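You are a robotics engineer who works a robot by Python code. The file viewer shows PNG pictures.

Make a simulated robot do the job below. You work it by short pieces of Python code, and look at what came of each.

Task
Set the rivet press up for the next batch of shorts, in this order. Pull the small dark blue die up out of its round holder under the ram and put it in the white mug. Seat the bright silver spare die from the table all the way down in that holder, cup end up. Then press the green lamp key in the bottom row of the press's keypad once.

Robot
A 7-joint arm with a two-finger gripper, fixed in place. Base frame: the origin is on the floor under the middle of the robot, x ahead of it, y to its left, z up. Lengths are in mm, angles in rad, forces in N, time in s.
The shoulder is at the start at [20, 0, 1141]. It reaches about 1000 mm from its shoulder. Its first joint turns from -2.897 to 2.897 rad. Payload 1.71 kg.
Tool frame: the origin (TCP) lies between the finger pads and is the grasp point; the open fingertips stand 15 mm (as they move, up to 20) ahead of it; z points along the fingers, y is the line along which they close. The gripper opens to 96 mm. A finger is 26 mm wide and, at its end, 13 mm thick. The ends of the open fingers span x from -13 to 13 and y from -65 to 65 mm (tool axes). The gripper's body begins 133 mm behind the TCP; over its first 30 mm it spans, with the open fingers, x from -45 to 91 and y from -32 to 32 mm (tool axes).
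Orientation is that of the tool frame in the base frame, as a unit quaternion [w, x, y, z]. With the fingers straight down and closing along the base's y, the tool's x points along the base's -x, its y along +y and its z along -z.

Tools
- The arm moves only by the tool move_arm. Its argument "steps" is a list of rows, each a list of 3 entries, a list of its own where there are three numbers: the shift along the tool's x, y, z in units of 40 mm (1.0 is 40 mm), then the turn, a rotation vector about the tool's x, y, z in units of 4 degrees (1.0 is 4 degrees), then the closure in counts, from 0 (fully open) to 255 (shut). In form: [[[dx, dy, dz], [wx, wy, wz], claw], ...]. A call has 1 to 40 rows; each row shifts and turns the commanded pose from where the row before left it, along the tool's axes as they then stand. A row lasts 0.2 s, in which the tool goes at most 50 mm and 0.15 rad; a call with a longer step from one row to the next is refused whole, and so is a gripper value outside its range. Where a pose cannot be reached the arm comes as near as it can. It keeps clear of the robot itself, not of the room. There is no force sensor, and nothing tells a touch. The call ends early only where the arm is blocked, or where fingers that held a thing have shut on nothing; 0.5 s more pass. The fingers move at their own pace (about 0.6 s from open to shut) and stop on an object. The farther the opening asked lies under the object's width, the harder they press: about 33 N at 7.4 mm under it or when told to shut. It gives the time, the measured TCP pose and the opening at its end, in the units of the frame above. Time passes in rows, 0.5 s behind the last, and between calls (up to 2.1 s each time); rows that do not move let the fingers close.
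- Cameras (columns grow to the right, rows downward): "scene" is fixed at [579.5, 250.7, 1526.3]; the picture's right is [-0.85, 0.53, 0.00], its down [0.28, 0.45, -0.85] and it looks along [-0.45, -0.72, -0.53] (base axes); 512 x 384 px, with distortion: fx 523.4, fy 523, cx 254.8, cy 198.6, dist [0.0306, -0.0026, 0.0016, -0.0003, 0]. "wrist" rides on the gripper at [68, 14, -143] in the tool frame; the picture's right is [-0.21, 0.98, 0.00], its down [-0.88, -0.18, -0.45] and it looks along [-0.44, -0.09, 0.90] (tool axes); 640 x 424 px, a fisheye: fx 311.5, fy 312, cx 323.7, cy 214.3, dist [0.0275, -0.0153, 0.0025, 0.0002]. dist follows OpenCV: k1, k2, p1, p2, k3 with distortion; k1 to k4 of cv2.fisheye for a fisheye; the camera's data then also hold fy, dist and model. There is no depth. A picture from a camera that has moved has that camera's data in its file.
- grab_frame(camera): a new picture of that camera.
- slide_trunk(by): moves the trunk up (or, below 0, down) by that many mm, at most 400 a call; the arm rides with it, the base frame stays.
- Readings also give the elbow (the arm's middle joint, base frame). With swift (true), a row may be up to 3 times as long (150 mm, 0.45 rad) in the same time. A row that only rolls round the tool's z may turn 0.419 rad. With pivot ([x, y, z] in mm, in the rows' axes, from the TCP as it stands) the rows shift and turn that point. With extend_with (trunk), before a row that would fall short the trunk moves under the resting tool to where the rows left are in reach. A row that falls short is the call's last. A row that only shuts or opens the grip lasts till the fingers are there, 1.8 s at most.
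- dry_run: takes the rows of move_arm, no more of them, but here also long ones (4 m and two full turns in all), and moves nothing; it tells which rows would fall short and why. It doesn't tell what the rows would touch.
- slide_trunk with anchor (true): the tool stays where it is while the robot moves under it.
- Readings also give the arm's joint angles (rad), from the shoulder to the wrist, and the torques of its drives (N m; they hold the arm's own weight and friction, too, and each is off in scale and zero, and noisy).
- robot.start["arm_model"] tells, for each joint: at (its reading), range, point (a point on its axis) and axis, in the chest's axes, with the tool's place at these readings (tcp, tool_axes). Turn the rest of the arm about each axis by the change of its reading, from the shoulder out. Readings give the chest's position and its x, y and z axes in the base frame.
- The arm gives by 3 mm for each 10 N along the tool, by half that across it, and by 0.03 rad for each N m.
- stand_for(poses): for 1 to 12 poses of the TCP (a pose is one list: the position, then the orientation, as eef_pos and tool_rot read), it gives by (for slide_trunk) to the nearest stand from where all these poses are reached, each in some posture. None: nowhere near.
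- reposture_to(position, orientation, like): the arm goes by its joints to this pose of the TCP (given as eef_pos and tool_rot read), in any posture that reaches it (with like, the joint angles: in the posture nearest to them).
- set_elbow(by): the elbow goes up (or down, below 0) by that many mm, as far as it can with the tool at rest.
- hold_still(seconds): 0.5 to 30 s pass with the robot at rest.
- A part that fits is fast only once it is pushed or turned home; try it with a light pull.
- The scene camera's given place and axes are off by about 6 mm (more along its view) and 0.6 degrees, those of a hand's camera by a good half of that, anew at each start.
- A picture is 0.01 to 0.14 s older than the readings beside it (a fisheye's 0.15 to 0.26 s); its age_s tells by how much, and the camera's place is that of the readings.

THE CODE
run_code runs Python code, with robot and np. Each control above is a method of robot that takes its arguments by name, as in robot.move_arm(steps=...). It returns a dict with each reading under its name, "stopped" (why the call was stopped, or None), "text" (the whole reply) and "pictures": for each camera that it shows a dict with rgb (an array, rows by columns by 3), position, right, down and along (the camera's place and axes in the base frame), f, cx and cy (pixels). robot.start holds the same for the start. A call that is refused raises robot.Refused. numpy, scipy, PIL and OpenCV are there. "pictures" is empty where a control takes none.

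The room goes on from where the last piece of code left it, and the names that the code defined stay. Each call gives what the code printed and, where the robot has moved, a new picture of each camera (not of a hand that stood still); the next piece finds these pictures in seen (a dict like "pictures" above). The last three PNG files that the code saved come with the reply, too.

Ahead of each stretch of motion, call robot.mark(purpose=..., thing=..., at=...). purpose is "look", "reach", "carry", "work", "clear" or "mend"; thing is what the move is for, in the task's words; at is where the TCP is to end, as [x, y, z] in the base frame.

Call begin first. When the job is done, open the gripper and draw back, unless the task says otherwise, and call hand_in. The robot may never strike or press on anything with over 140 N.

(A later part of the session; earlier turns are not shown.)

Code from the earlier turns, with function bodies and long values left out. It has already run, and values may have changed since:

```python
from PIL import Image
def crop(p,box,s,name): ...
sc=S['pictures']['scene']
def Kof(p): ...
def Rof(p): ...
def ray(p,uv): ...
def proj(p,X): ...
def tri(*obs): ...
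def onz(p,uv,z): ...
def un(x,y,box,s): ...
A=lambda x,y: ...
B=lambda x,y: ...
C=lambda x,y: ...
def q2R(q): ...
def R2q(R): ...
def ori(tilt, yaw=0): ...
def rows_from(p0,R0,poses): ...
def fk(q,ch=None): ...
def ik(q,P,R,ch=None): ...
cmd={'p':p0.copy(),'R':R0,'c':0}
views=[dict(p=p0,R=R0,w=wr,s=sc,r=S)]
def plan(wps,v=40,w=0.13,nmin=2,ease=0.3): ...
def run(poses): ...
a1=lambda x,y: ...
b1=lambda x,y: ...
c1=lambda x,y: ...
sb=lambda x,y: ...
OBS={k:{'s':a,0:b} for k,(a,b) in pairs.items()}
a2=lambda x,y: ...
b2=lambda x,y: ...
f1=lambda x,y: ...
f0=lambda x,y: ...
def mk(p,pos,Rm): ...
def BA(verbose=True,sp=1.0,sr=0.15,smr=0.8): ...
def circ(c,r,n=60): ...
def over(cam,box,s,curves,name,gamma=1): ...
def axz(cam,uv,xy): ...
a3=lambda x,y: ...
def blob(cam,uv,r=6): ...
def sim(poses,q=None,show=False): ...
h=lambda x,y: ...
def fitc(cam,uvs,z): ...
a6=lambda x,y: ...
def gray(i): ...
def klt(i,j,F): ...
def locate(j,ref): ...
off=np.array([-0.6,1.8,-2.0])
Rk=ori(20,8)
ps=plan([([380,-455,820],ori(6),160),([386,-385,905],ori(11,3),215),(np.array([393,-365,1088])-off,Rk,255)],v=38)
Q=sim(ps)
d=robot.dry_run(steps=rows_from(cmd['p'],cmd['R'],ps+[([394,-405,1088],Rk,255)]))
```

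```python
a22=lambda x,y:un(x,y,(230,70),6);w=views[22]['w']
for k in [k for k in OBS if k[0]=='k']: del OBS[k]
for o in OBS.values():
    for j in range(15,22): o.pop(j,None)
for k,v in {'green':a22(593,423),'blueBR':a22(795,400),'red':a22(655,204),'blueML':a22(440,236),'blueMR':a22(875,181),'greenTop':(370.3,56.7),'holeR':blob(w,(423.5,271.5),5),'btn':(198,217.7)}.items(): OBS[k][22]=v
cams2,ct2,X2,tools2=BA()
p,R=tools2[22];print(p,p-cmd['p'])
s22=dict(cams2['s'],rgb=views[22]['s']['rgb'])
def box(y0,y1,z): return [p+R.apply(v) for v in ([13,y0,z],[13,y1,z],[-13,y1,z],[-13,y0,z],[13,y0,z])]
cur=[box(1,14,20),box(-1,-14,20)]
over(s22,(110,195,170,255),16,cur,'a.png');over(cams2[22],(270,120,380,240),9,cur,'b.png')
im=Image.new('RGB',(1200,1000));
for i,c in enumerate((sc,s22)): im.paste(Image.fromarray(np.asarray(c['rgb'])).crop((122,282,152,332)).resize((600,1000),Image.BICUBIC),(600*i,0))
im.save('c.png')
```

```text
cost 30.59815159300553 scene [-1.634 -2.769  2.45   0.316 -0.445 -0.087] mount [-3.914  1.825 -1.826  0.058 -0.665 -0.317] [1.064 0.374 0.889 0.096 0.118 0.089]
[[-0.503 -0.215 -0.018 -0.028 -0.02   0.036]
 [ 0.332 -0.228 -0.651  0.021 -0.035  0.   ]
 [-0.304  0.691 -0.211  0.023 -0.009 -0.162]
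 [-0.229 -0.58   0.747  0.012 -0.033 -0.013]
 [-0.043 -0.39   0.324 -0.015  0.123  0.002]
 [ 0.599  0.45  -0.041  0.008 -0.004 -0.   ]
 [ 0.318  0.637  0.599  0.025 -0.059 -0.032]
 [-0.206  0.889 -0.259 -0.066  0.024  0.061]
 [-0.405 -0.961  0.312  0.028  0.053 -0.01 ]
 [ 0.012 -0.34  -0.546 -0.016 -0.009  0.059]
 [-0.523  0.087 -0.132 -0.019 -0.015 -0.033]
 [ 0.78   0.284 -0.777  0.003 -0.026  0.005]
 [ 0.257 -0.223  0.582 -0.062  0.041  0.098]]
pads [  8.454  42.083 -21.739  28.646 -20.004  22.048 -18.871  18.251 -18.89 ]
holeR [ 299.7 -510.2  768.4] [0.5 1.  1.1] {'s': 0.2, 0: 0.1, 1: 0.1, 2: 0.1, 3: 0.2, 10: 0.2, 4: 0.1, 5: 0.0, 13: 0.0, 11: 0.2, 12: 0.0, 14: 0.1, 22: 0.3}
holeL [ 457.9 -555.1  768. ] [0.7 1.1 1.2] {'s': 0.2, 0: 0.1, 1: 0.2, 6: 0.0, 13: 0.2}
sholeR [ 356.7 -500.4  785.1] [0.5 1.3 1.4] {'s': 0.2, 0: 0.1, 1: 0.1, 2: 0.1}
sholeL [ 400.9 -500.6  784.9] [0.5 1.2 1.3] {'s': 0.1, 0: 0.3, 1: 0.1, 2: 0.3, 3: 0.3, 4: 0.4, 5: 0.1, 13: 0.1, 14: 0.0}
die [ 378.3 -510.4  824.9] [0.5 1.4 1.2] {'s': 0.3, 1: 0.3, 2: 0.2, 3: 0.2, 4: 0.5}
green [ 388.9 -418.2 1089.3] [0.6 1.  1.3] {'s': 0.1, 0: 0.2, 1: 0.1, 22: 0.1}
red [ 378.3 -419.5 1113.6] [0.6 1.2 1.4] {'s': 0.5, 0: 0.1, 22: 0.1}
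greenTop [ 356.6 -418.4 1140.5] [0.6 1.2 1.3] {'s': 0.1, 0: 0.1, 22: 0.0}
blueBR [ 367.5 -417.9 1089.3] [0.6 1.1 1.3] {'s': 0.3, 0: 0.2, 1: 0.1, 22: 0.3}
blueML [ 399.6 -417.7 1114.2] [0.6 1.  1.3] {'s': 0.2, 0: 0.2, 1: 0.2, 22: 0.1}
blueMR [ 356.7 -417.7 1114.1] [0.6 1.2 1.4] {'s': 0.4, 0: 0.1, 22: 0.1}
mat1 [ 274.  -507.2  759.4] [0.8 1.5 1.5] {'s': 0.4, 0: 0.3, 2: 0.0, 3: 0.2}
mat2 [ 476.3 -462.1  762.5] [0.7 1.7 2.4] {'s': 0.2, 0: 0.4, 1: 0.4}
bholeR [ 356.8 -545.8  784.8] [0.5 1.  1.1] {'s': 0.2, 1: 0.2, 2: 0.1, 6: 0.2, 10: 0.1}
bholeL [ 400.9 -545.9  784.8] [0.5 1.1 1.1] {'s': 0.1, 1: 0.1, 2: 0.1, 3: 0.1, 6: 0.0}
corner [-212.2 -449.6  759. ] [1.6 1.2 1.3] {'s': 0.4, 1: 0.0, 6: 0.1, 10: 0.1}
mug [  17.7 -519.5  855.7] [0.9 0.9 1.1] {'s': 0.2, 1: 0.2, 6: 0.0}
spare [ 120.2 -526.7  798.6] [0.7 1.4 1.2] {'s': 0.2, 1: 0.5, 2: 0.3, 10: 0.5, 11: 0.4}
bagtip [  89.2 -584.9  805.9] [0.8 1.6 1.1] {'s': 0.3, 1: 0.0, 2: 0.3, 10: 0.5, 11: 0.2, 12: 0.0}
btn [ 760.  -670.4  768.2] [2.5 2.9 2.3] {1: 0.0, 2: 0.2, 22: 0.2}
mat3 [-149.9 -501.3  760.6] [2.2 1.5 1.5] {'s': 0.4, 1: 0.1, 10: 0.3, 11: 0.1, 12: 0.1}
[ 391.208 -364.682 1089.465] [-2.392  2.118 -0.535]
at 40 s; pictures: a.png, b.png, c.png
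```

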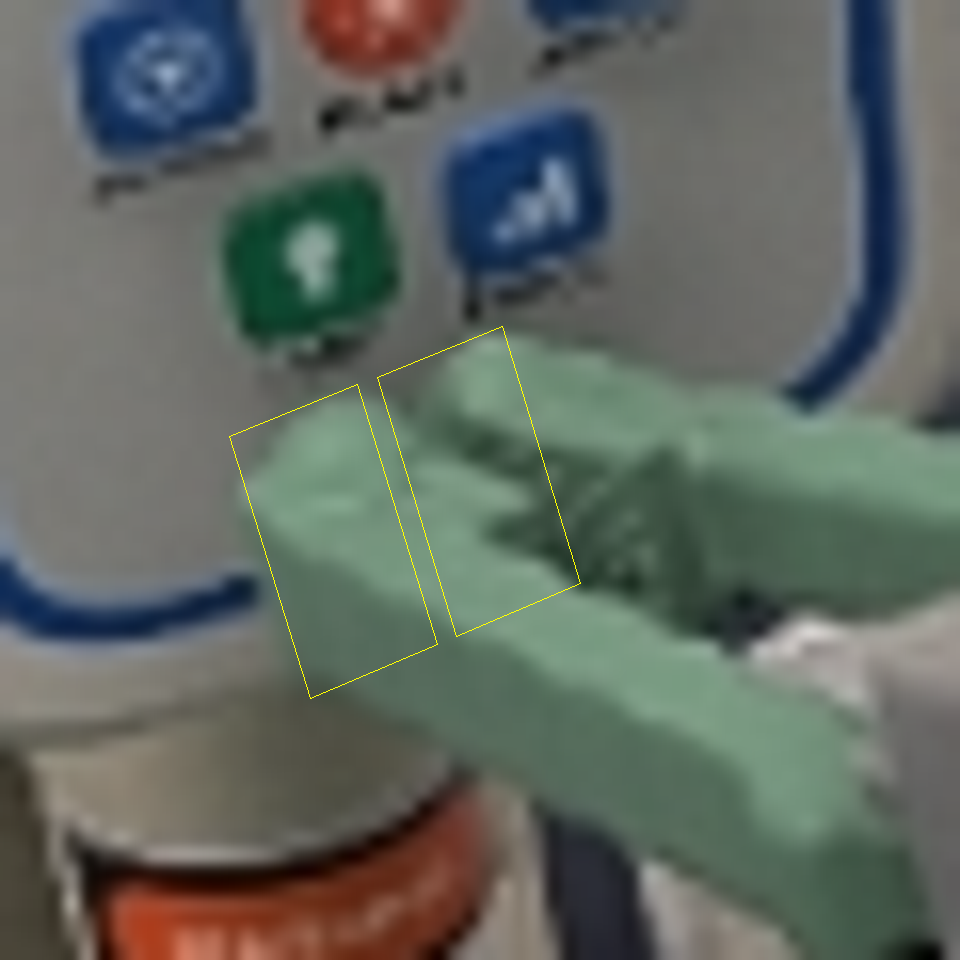

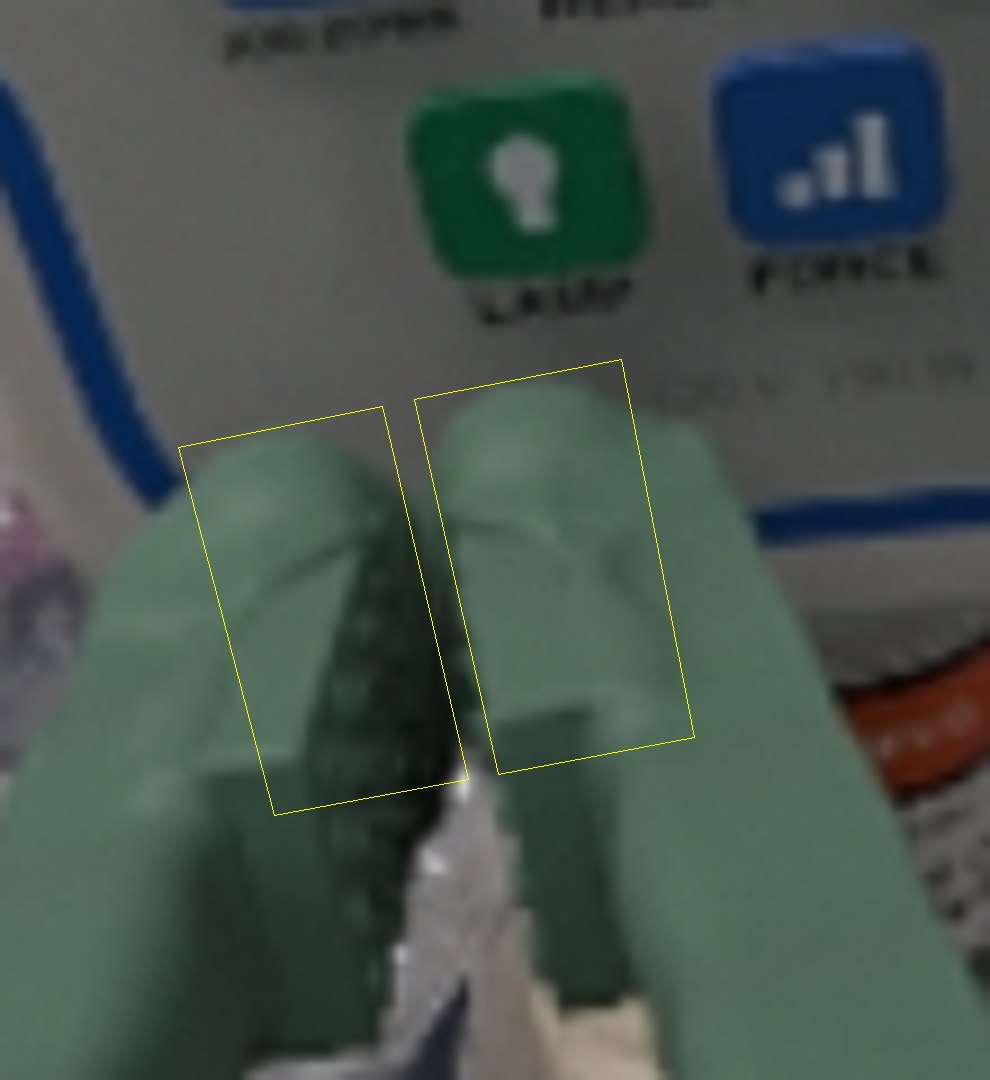

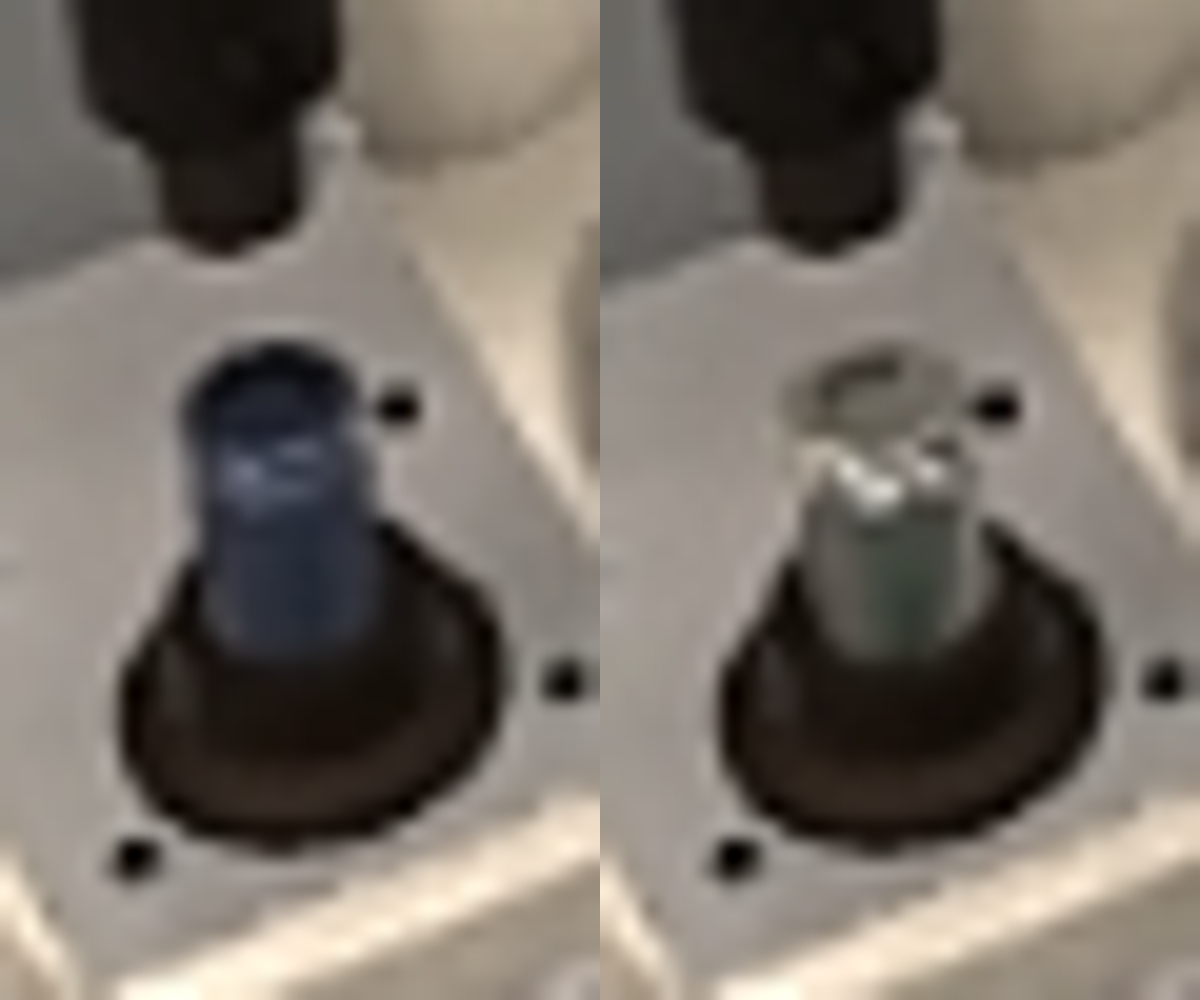

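```python
off=np.array([-1.9,2.0,-0.9]);Kc=np.array([396,-394.8,1085.6])-off
t0=np.array(views[22]['r']['joint torques'])
def force(r):
    q=np.array(r['joint angles']);p,_,pts,axs=fk(q);J=np.cross(axs,p-pts)/1000
    return -np.linalg.lstsq(J,np.array(r['joint torques'])-t0,rcond=None)[0]
robot.mark(purpose='work',thing='green lamp key',at=[396,-397,1085.6])
r=run([(Kc+[0,y,0],Rk,255) for y in (18,8,2,-1.5,-4.5)]);F=force(r);print('force',F)
n=0
while F[1]<6 and n<2 and r['stopped'] is None:
    r=run([(cmd['p']+[0,-2,0],Rk,255)]);F=force(r);print('force',F);n+=1
pv=len(views)-1
robot.mark(purpose='clear',thing='green lamp key',at=[392,-320,1095])
r=run(plan([(np.array([392,-320,1095])-off,Rk,255)],v=30))
crop(views[pv]['w'],(230,70,420,250),6,'a.png')
im=Image.new('RGB',(1440,1000))
for i,j in enumerate((22,pv,-1)): im.paste(Image.fromarray(np.asarray(views[j]['s']['rgb'])).crop((70,110,190,360)).resize((480,1000),Image.BICUBIC),(480*i,0))
im.save('b.png')
```

```text
5 rows; time_s: 41.6
eef_pos: [397.0, -397.5, 1085.4]
tool_rot: [0.376, 0.617, -0.539, 0.433]
finger_gap: 0.1
joint angles: [0.433, 0.461, -0.03, 2.344, -2.037, 1.038, -0.293]
joint torques: [1.9, -15.31, -3.46, -3.91, -0.99, 1.43, -0.58]
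elbow: [212.2, -91.0, 1485.3]
joints allow a turn about the tool's z of: [3.491, -2.793]
trunk travel left (down, up): [-220.0, 166.0]
chest position: [20.7, -0.1, 1139.7]
chest axes: [[0.9999, 0.0, -0.0166], [0.0, 1.0, -0.0003], [0.0166, 0.0003, 0.9999]]
stopped None err [-0.9  3.8 -1.1] [ 0.04  -0.156 -0.168]
view 23 cam in tool [  68.216   14.8   -142.986]
force [-0.76   4.581 -1.257]
1 rows; time_s: 42.1
eef_pos: [397.0, -397.8, 1085.4]
tool_rot: [0.375, 0.617, -0.539, 0.433]
finger_gap: 0.1
joint angles: [0.433, 0.461, -0.03, 2.342, -2.037, 1.037, -0.293]
joint torques: [3.71, -16.53, -5.04, -4.67, -1.14, 1.82, -0.49]
elbow: [216.3, -89.3, 1482.5]
joints allow a turn about the tool's z of: [3.491, -2.793]
trunk travel left (down, up): [-220.0, 166.0]
chest position: [19.0, 0.6, 1141.3]
chest axes: [[0.9999, 0.0, -0.0164], [0.0, 1.0, -0.0008], [0.0164, 0.0008, 0.9999]]
stopped None err [-0.9  5.5 -1.1] [ 0.111 -0.217 -0.118]
view 24 cam in tool [  68.169   14.564 -143.112]
force [ 0.085  8.029 -3.181]
4 rows; time_s: 43.4
eef_pos: [394.0, -318.6, 1094.8]
tool_rot: [0.376, 0.616, -0.539, 0.434]
finger_gap: 0.1
joint angles: [0.305, 0.393, 0.072, 2.435, -1.834, 1.15, -0.309]
joint torques: [0.94, -13.84, -2.13, -2.29, -0.61, 1.0, -0.54]
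elbow: [202.4, -56.1, 1495.9]
joints allow a turn about the tool's z of: [3.316, -2.618]
trunk travel left (down, up): [-220.0, 166.0]
chest position: [18.9, 0.4, 1138.3]
chest axes: [[0.9999, 0.0, -0.0167], [0.0, 1.0, 0.0], [0.0167, 0.0, 0.9999]]
stopped None err [ 0.1  3.4 -1.1] [-0.065 -0.276 -0.186]
view 25 cam in tool [  69.751   15.346 -143.927]
at 43 s; pictures: scene, wrist, a.png, b.png
```

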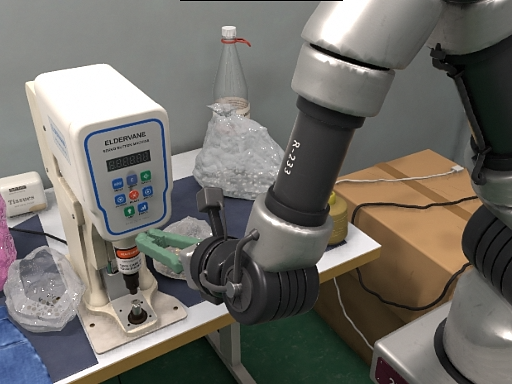

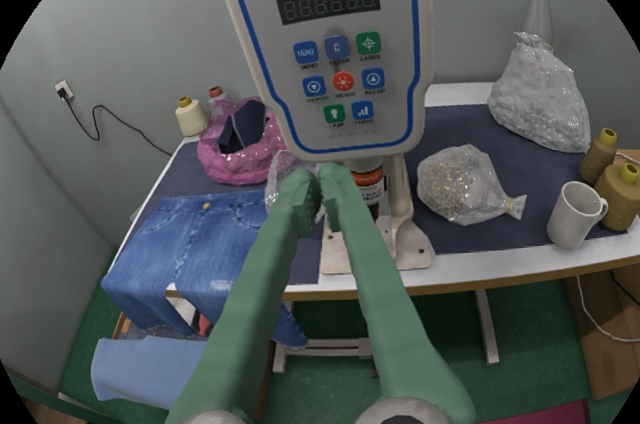

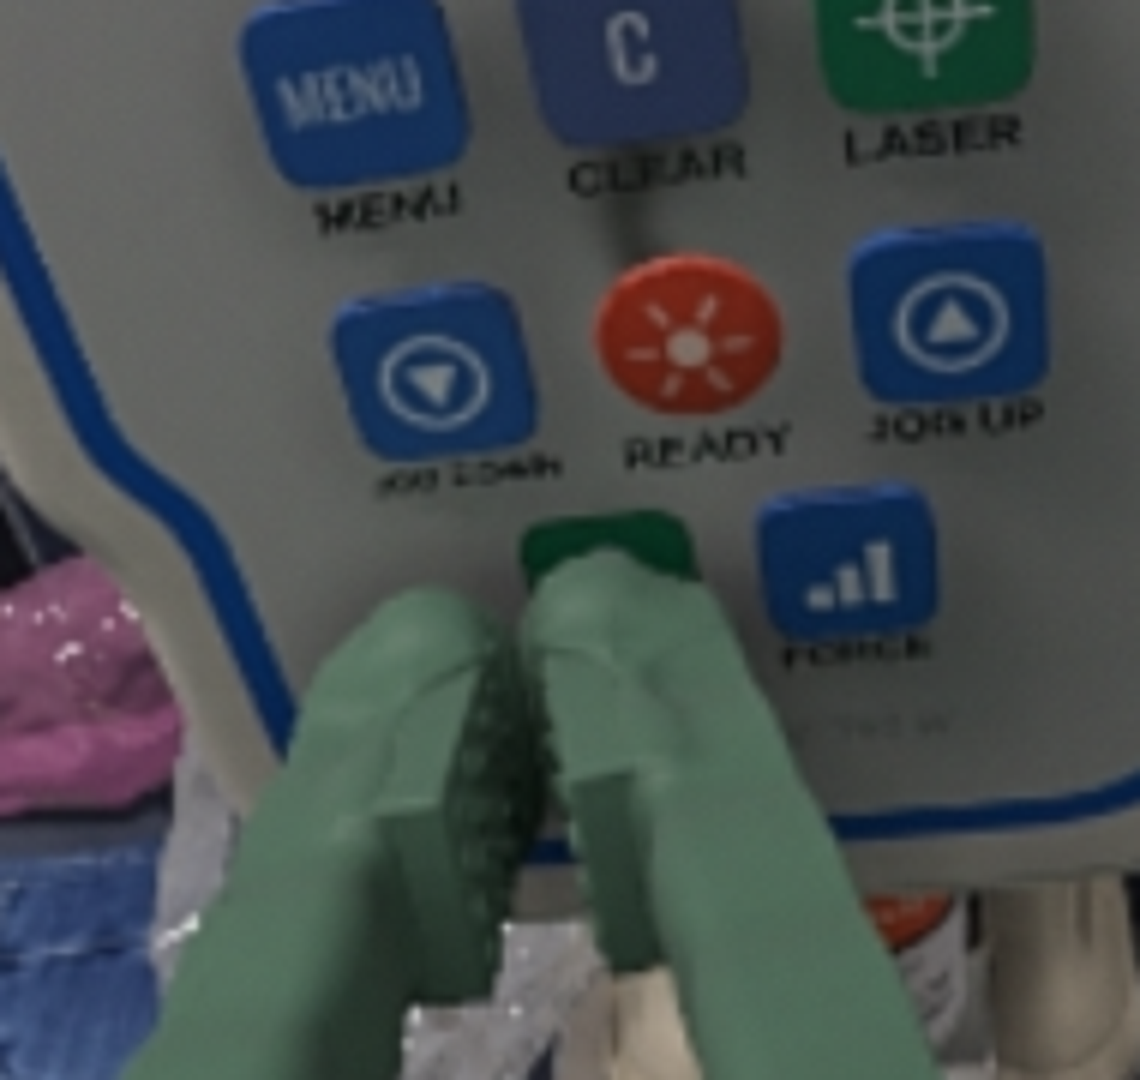

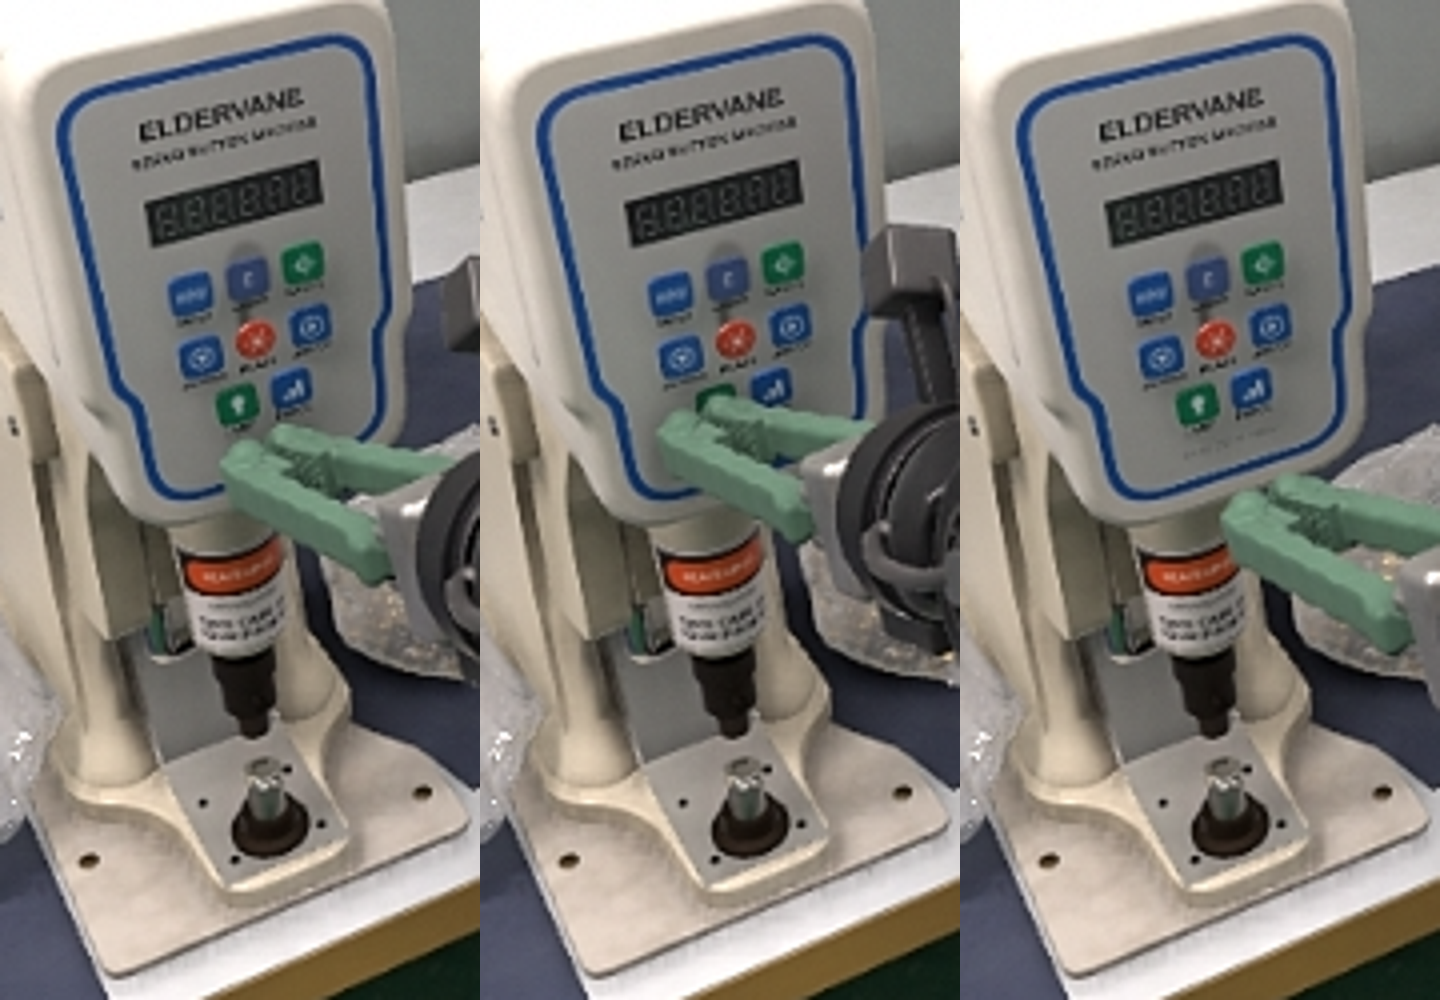

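```python
im=Image.new('RGB',(1440,1120))
for i,j in enumerate((23,24)):
    a=(255*(np.asarray(views[j]['w']['rgb'])/255.)**.6).astype(np.uint8)
    im.paste(Image.fromarray(a).crop((305,142,395,177)).resize((1440,560),Image.BICUBIC),(0,560*i))
im.save('a.png')
a=np.asarray(views[22]['s']['rgb']).astype(float);b=np.asarray(views[25]['s']['rgb']).astype(float)
crop(np.clip(128+4*(b-a),0,255),(0,0,300,384),3,'b.png')
im=Image.new('RGB',(1440,720))
for i,j in enumerate((22,23,24,25)):
    im.paste(Image.fromarray(np.asarray(views[j]['s']['rgb'])).crop((118,200,154,218)).resize((720,360),Image.BICUBIC),(720*(i%2),360*(i//2)))
im.save('c.png')
```

```text
at 43 s; pictures: a.png, b.png, c.png
```

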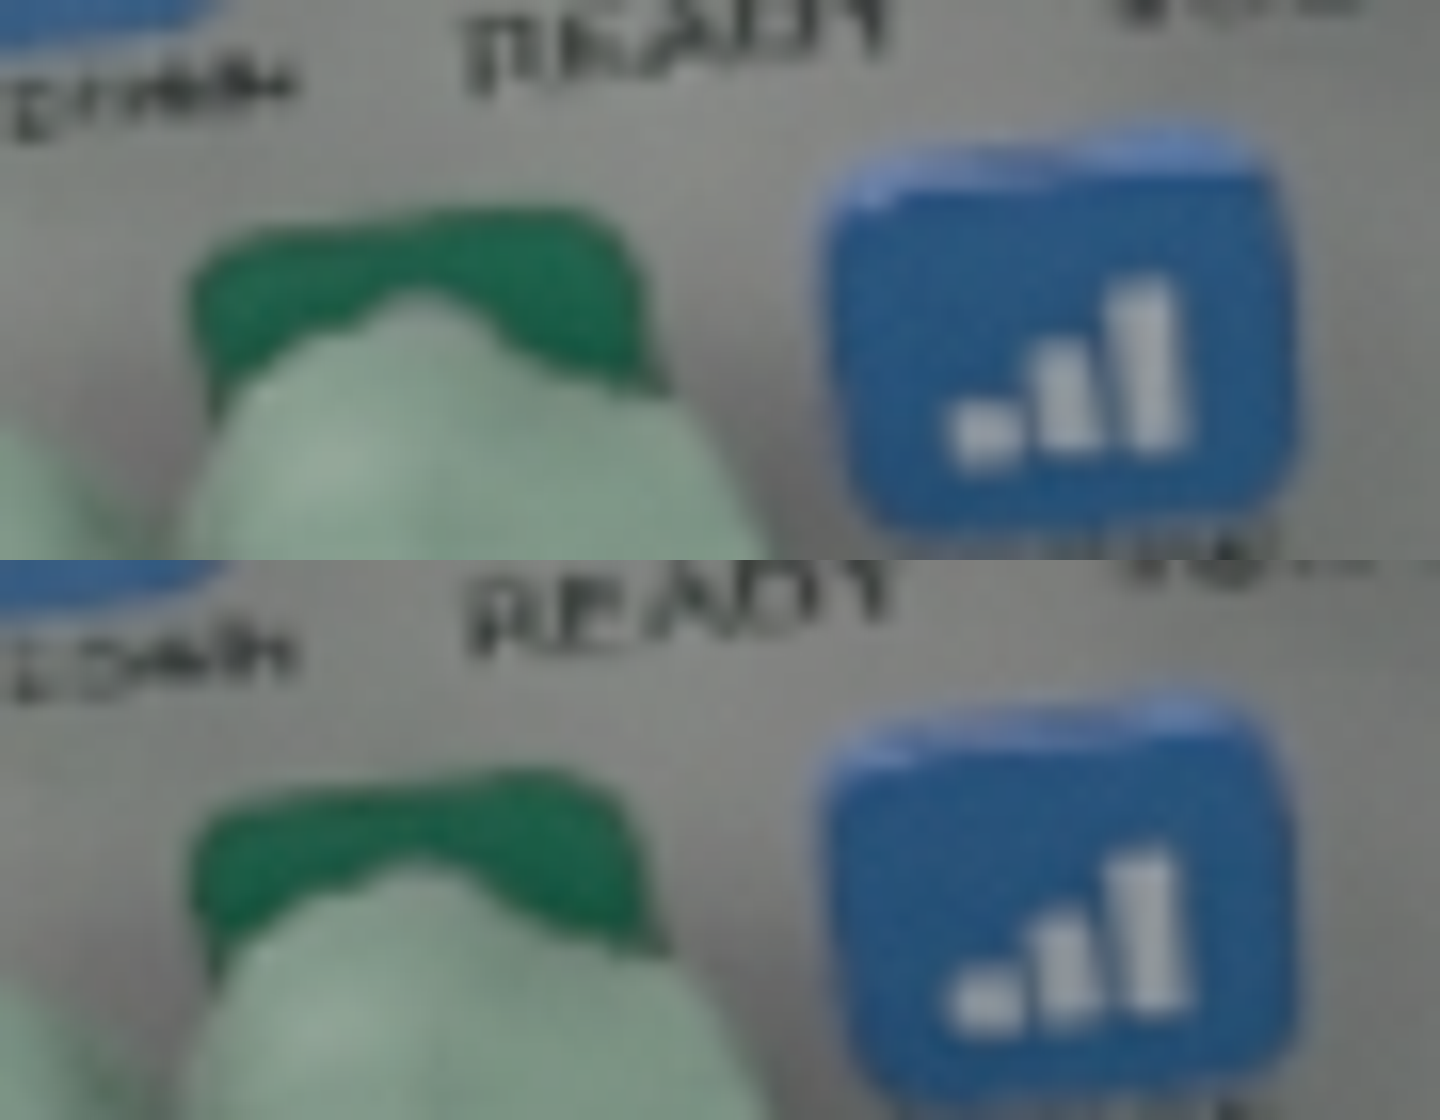

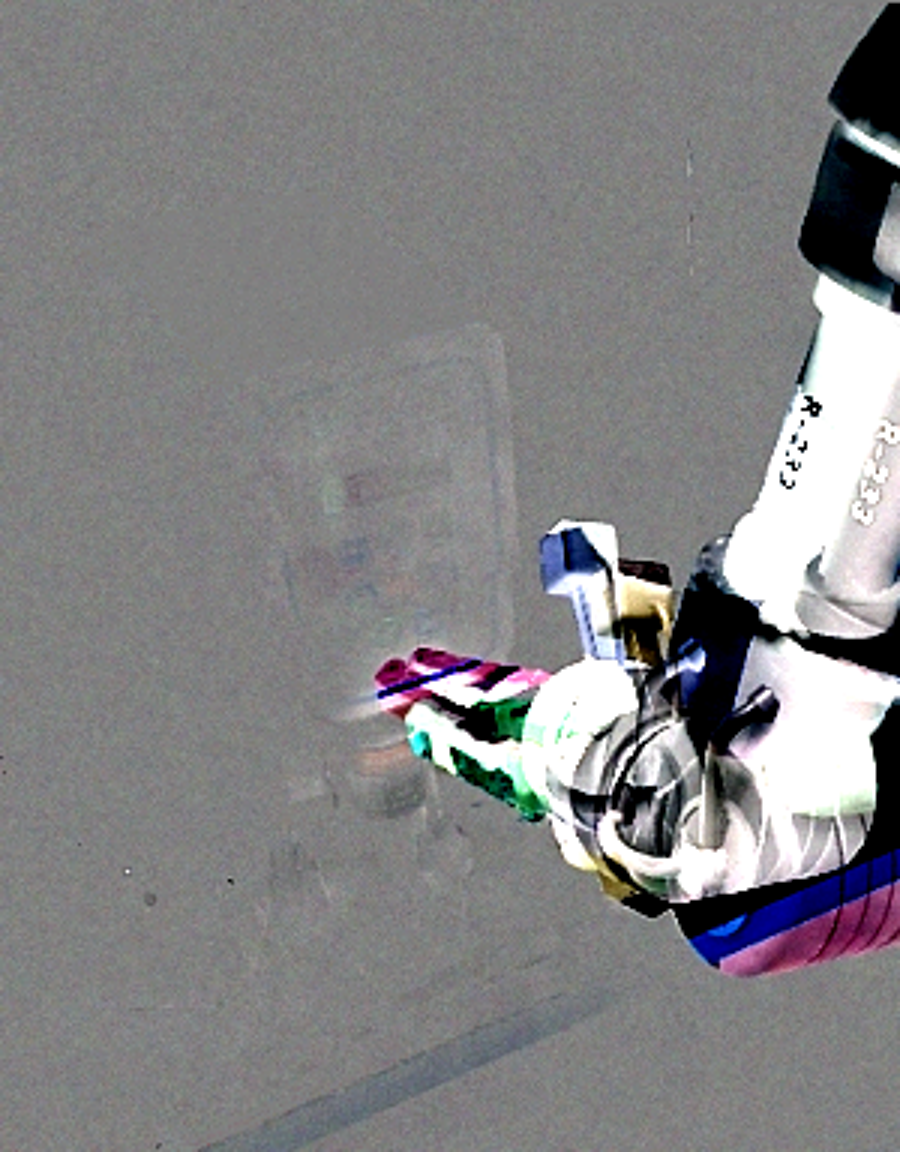

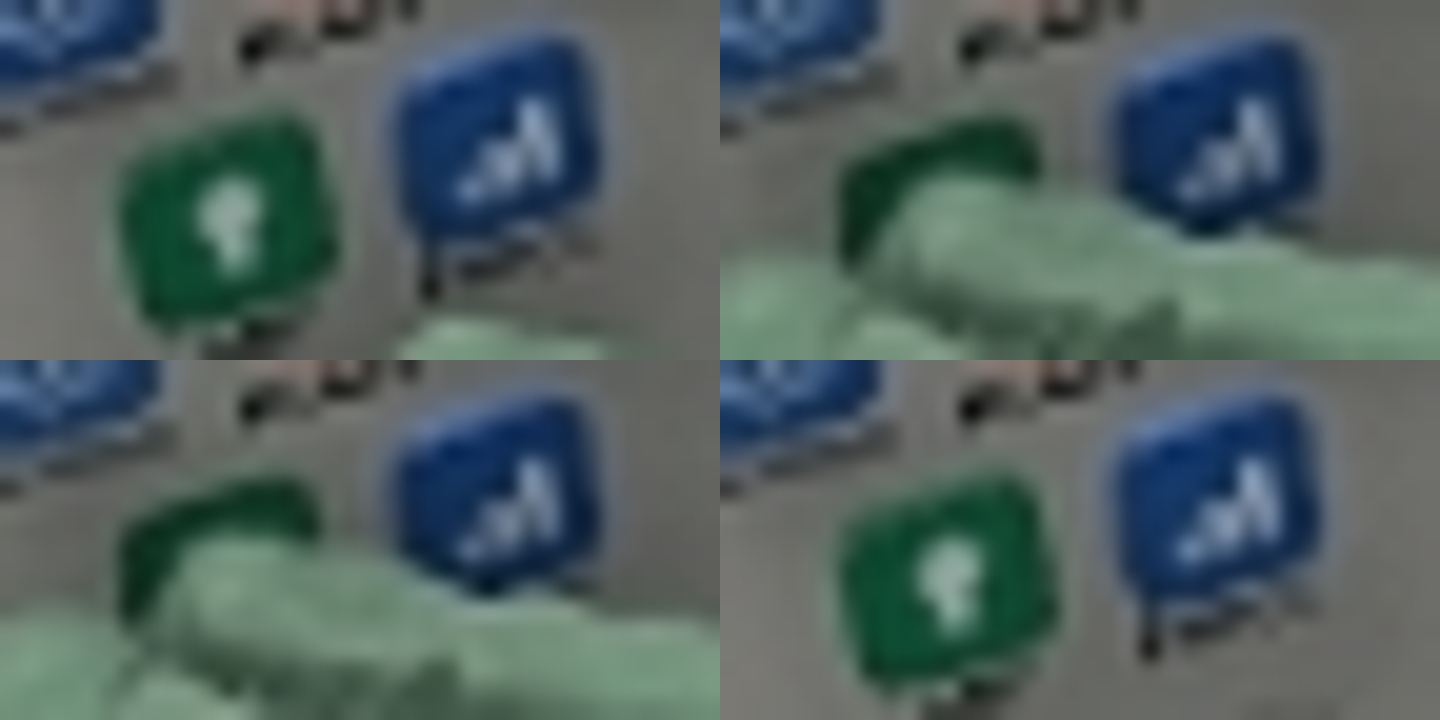

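```python
robot.mark(purpose='clear',thing='green lamp key',at=[400,-280,1105])
r=run(plan([(np.array([400,-280,1105])-off,Rk,0)],v=16))
```

```text
4 rows; time_s: 44.5
eef_pos: [401.1, -280.0, 1104.8]
tool_rot: [0.375, 0.619, -0.538, 0.432]
finger_gap: 95.6
joint angles: [0.227, 0.365, 0.117, 2.431, -1.707, 1.194, -0.354]
joint torques: [0.31, -13.58, -2.2, -2.5, -0.71, 1.18, -0.52]
elbow: [192.3, -35.4, 1502.4]
joints allow a turn about the tool's z of: [3.316, -2.618]
trunk travel left (down, up): [-220.0, 166.0]
chest position: [18.9, 0.4, 1138.3]
chest axes: [[0.9999, 0.0, -0.0167], [0.0, 1.0, 0.0], [0.0167, 0.0, 0.9999]]
stopped None err [-0.8  2.  -1.1] [ 0.209 -0.004  0.033]
view 26 cam in tool [  67.33    15.81  -145.114]
at 45 s; pictures: scene, wrist
```

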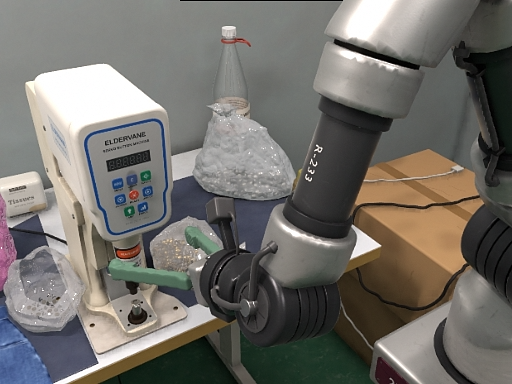

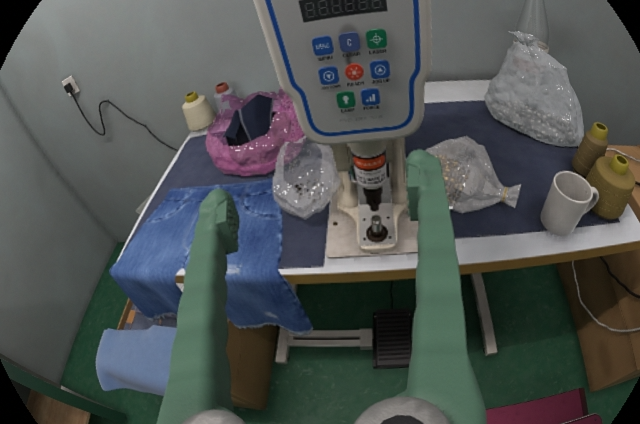

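Request:
hand_in()

```text
Handed in.
```

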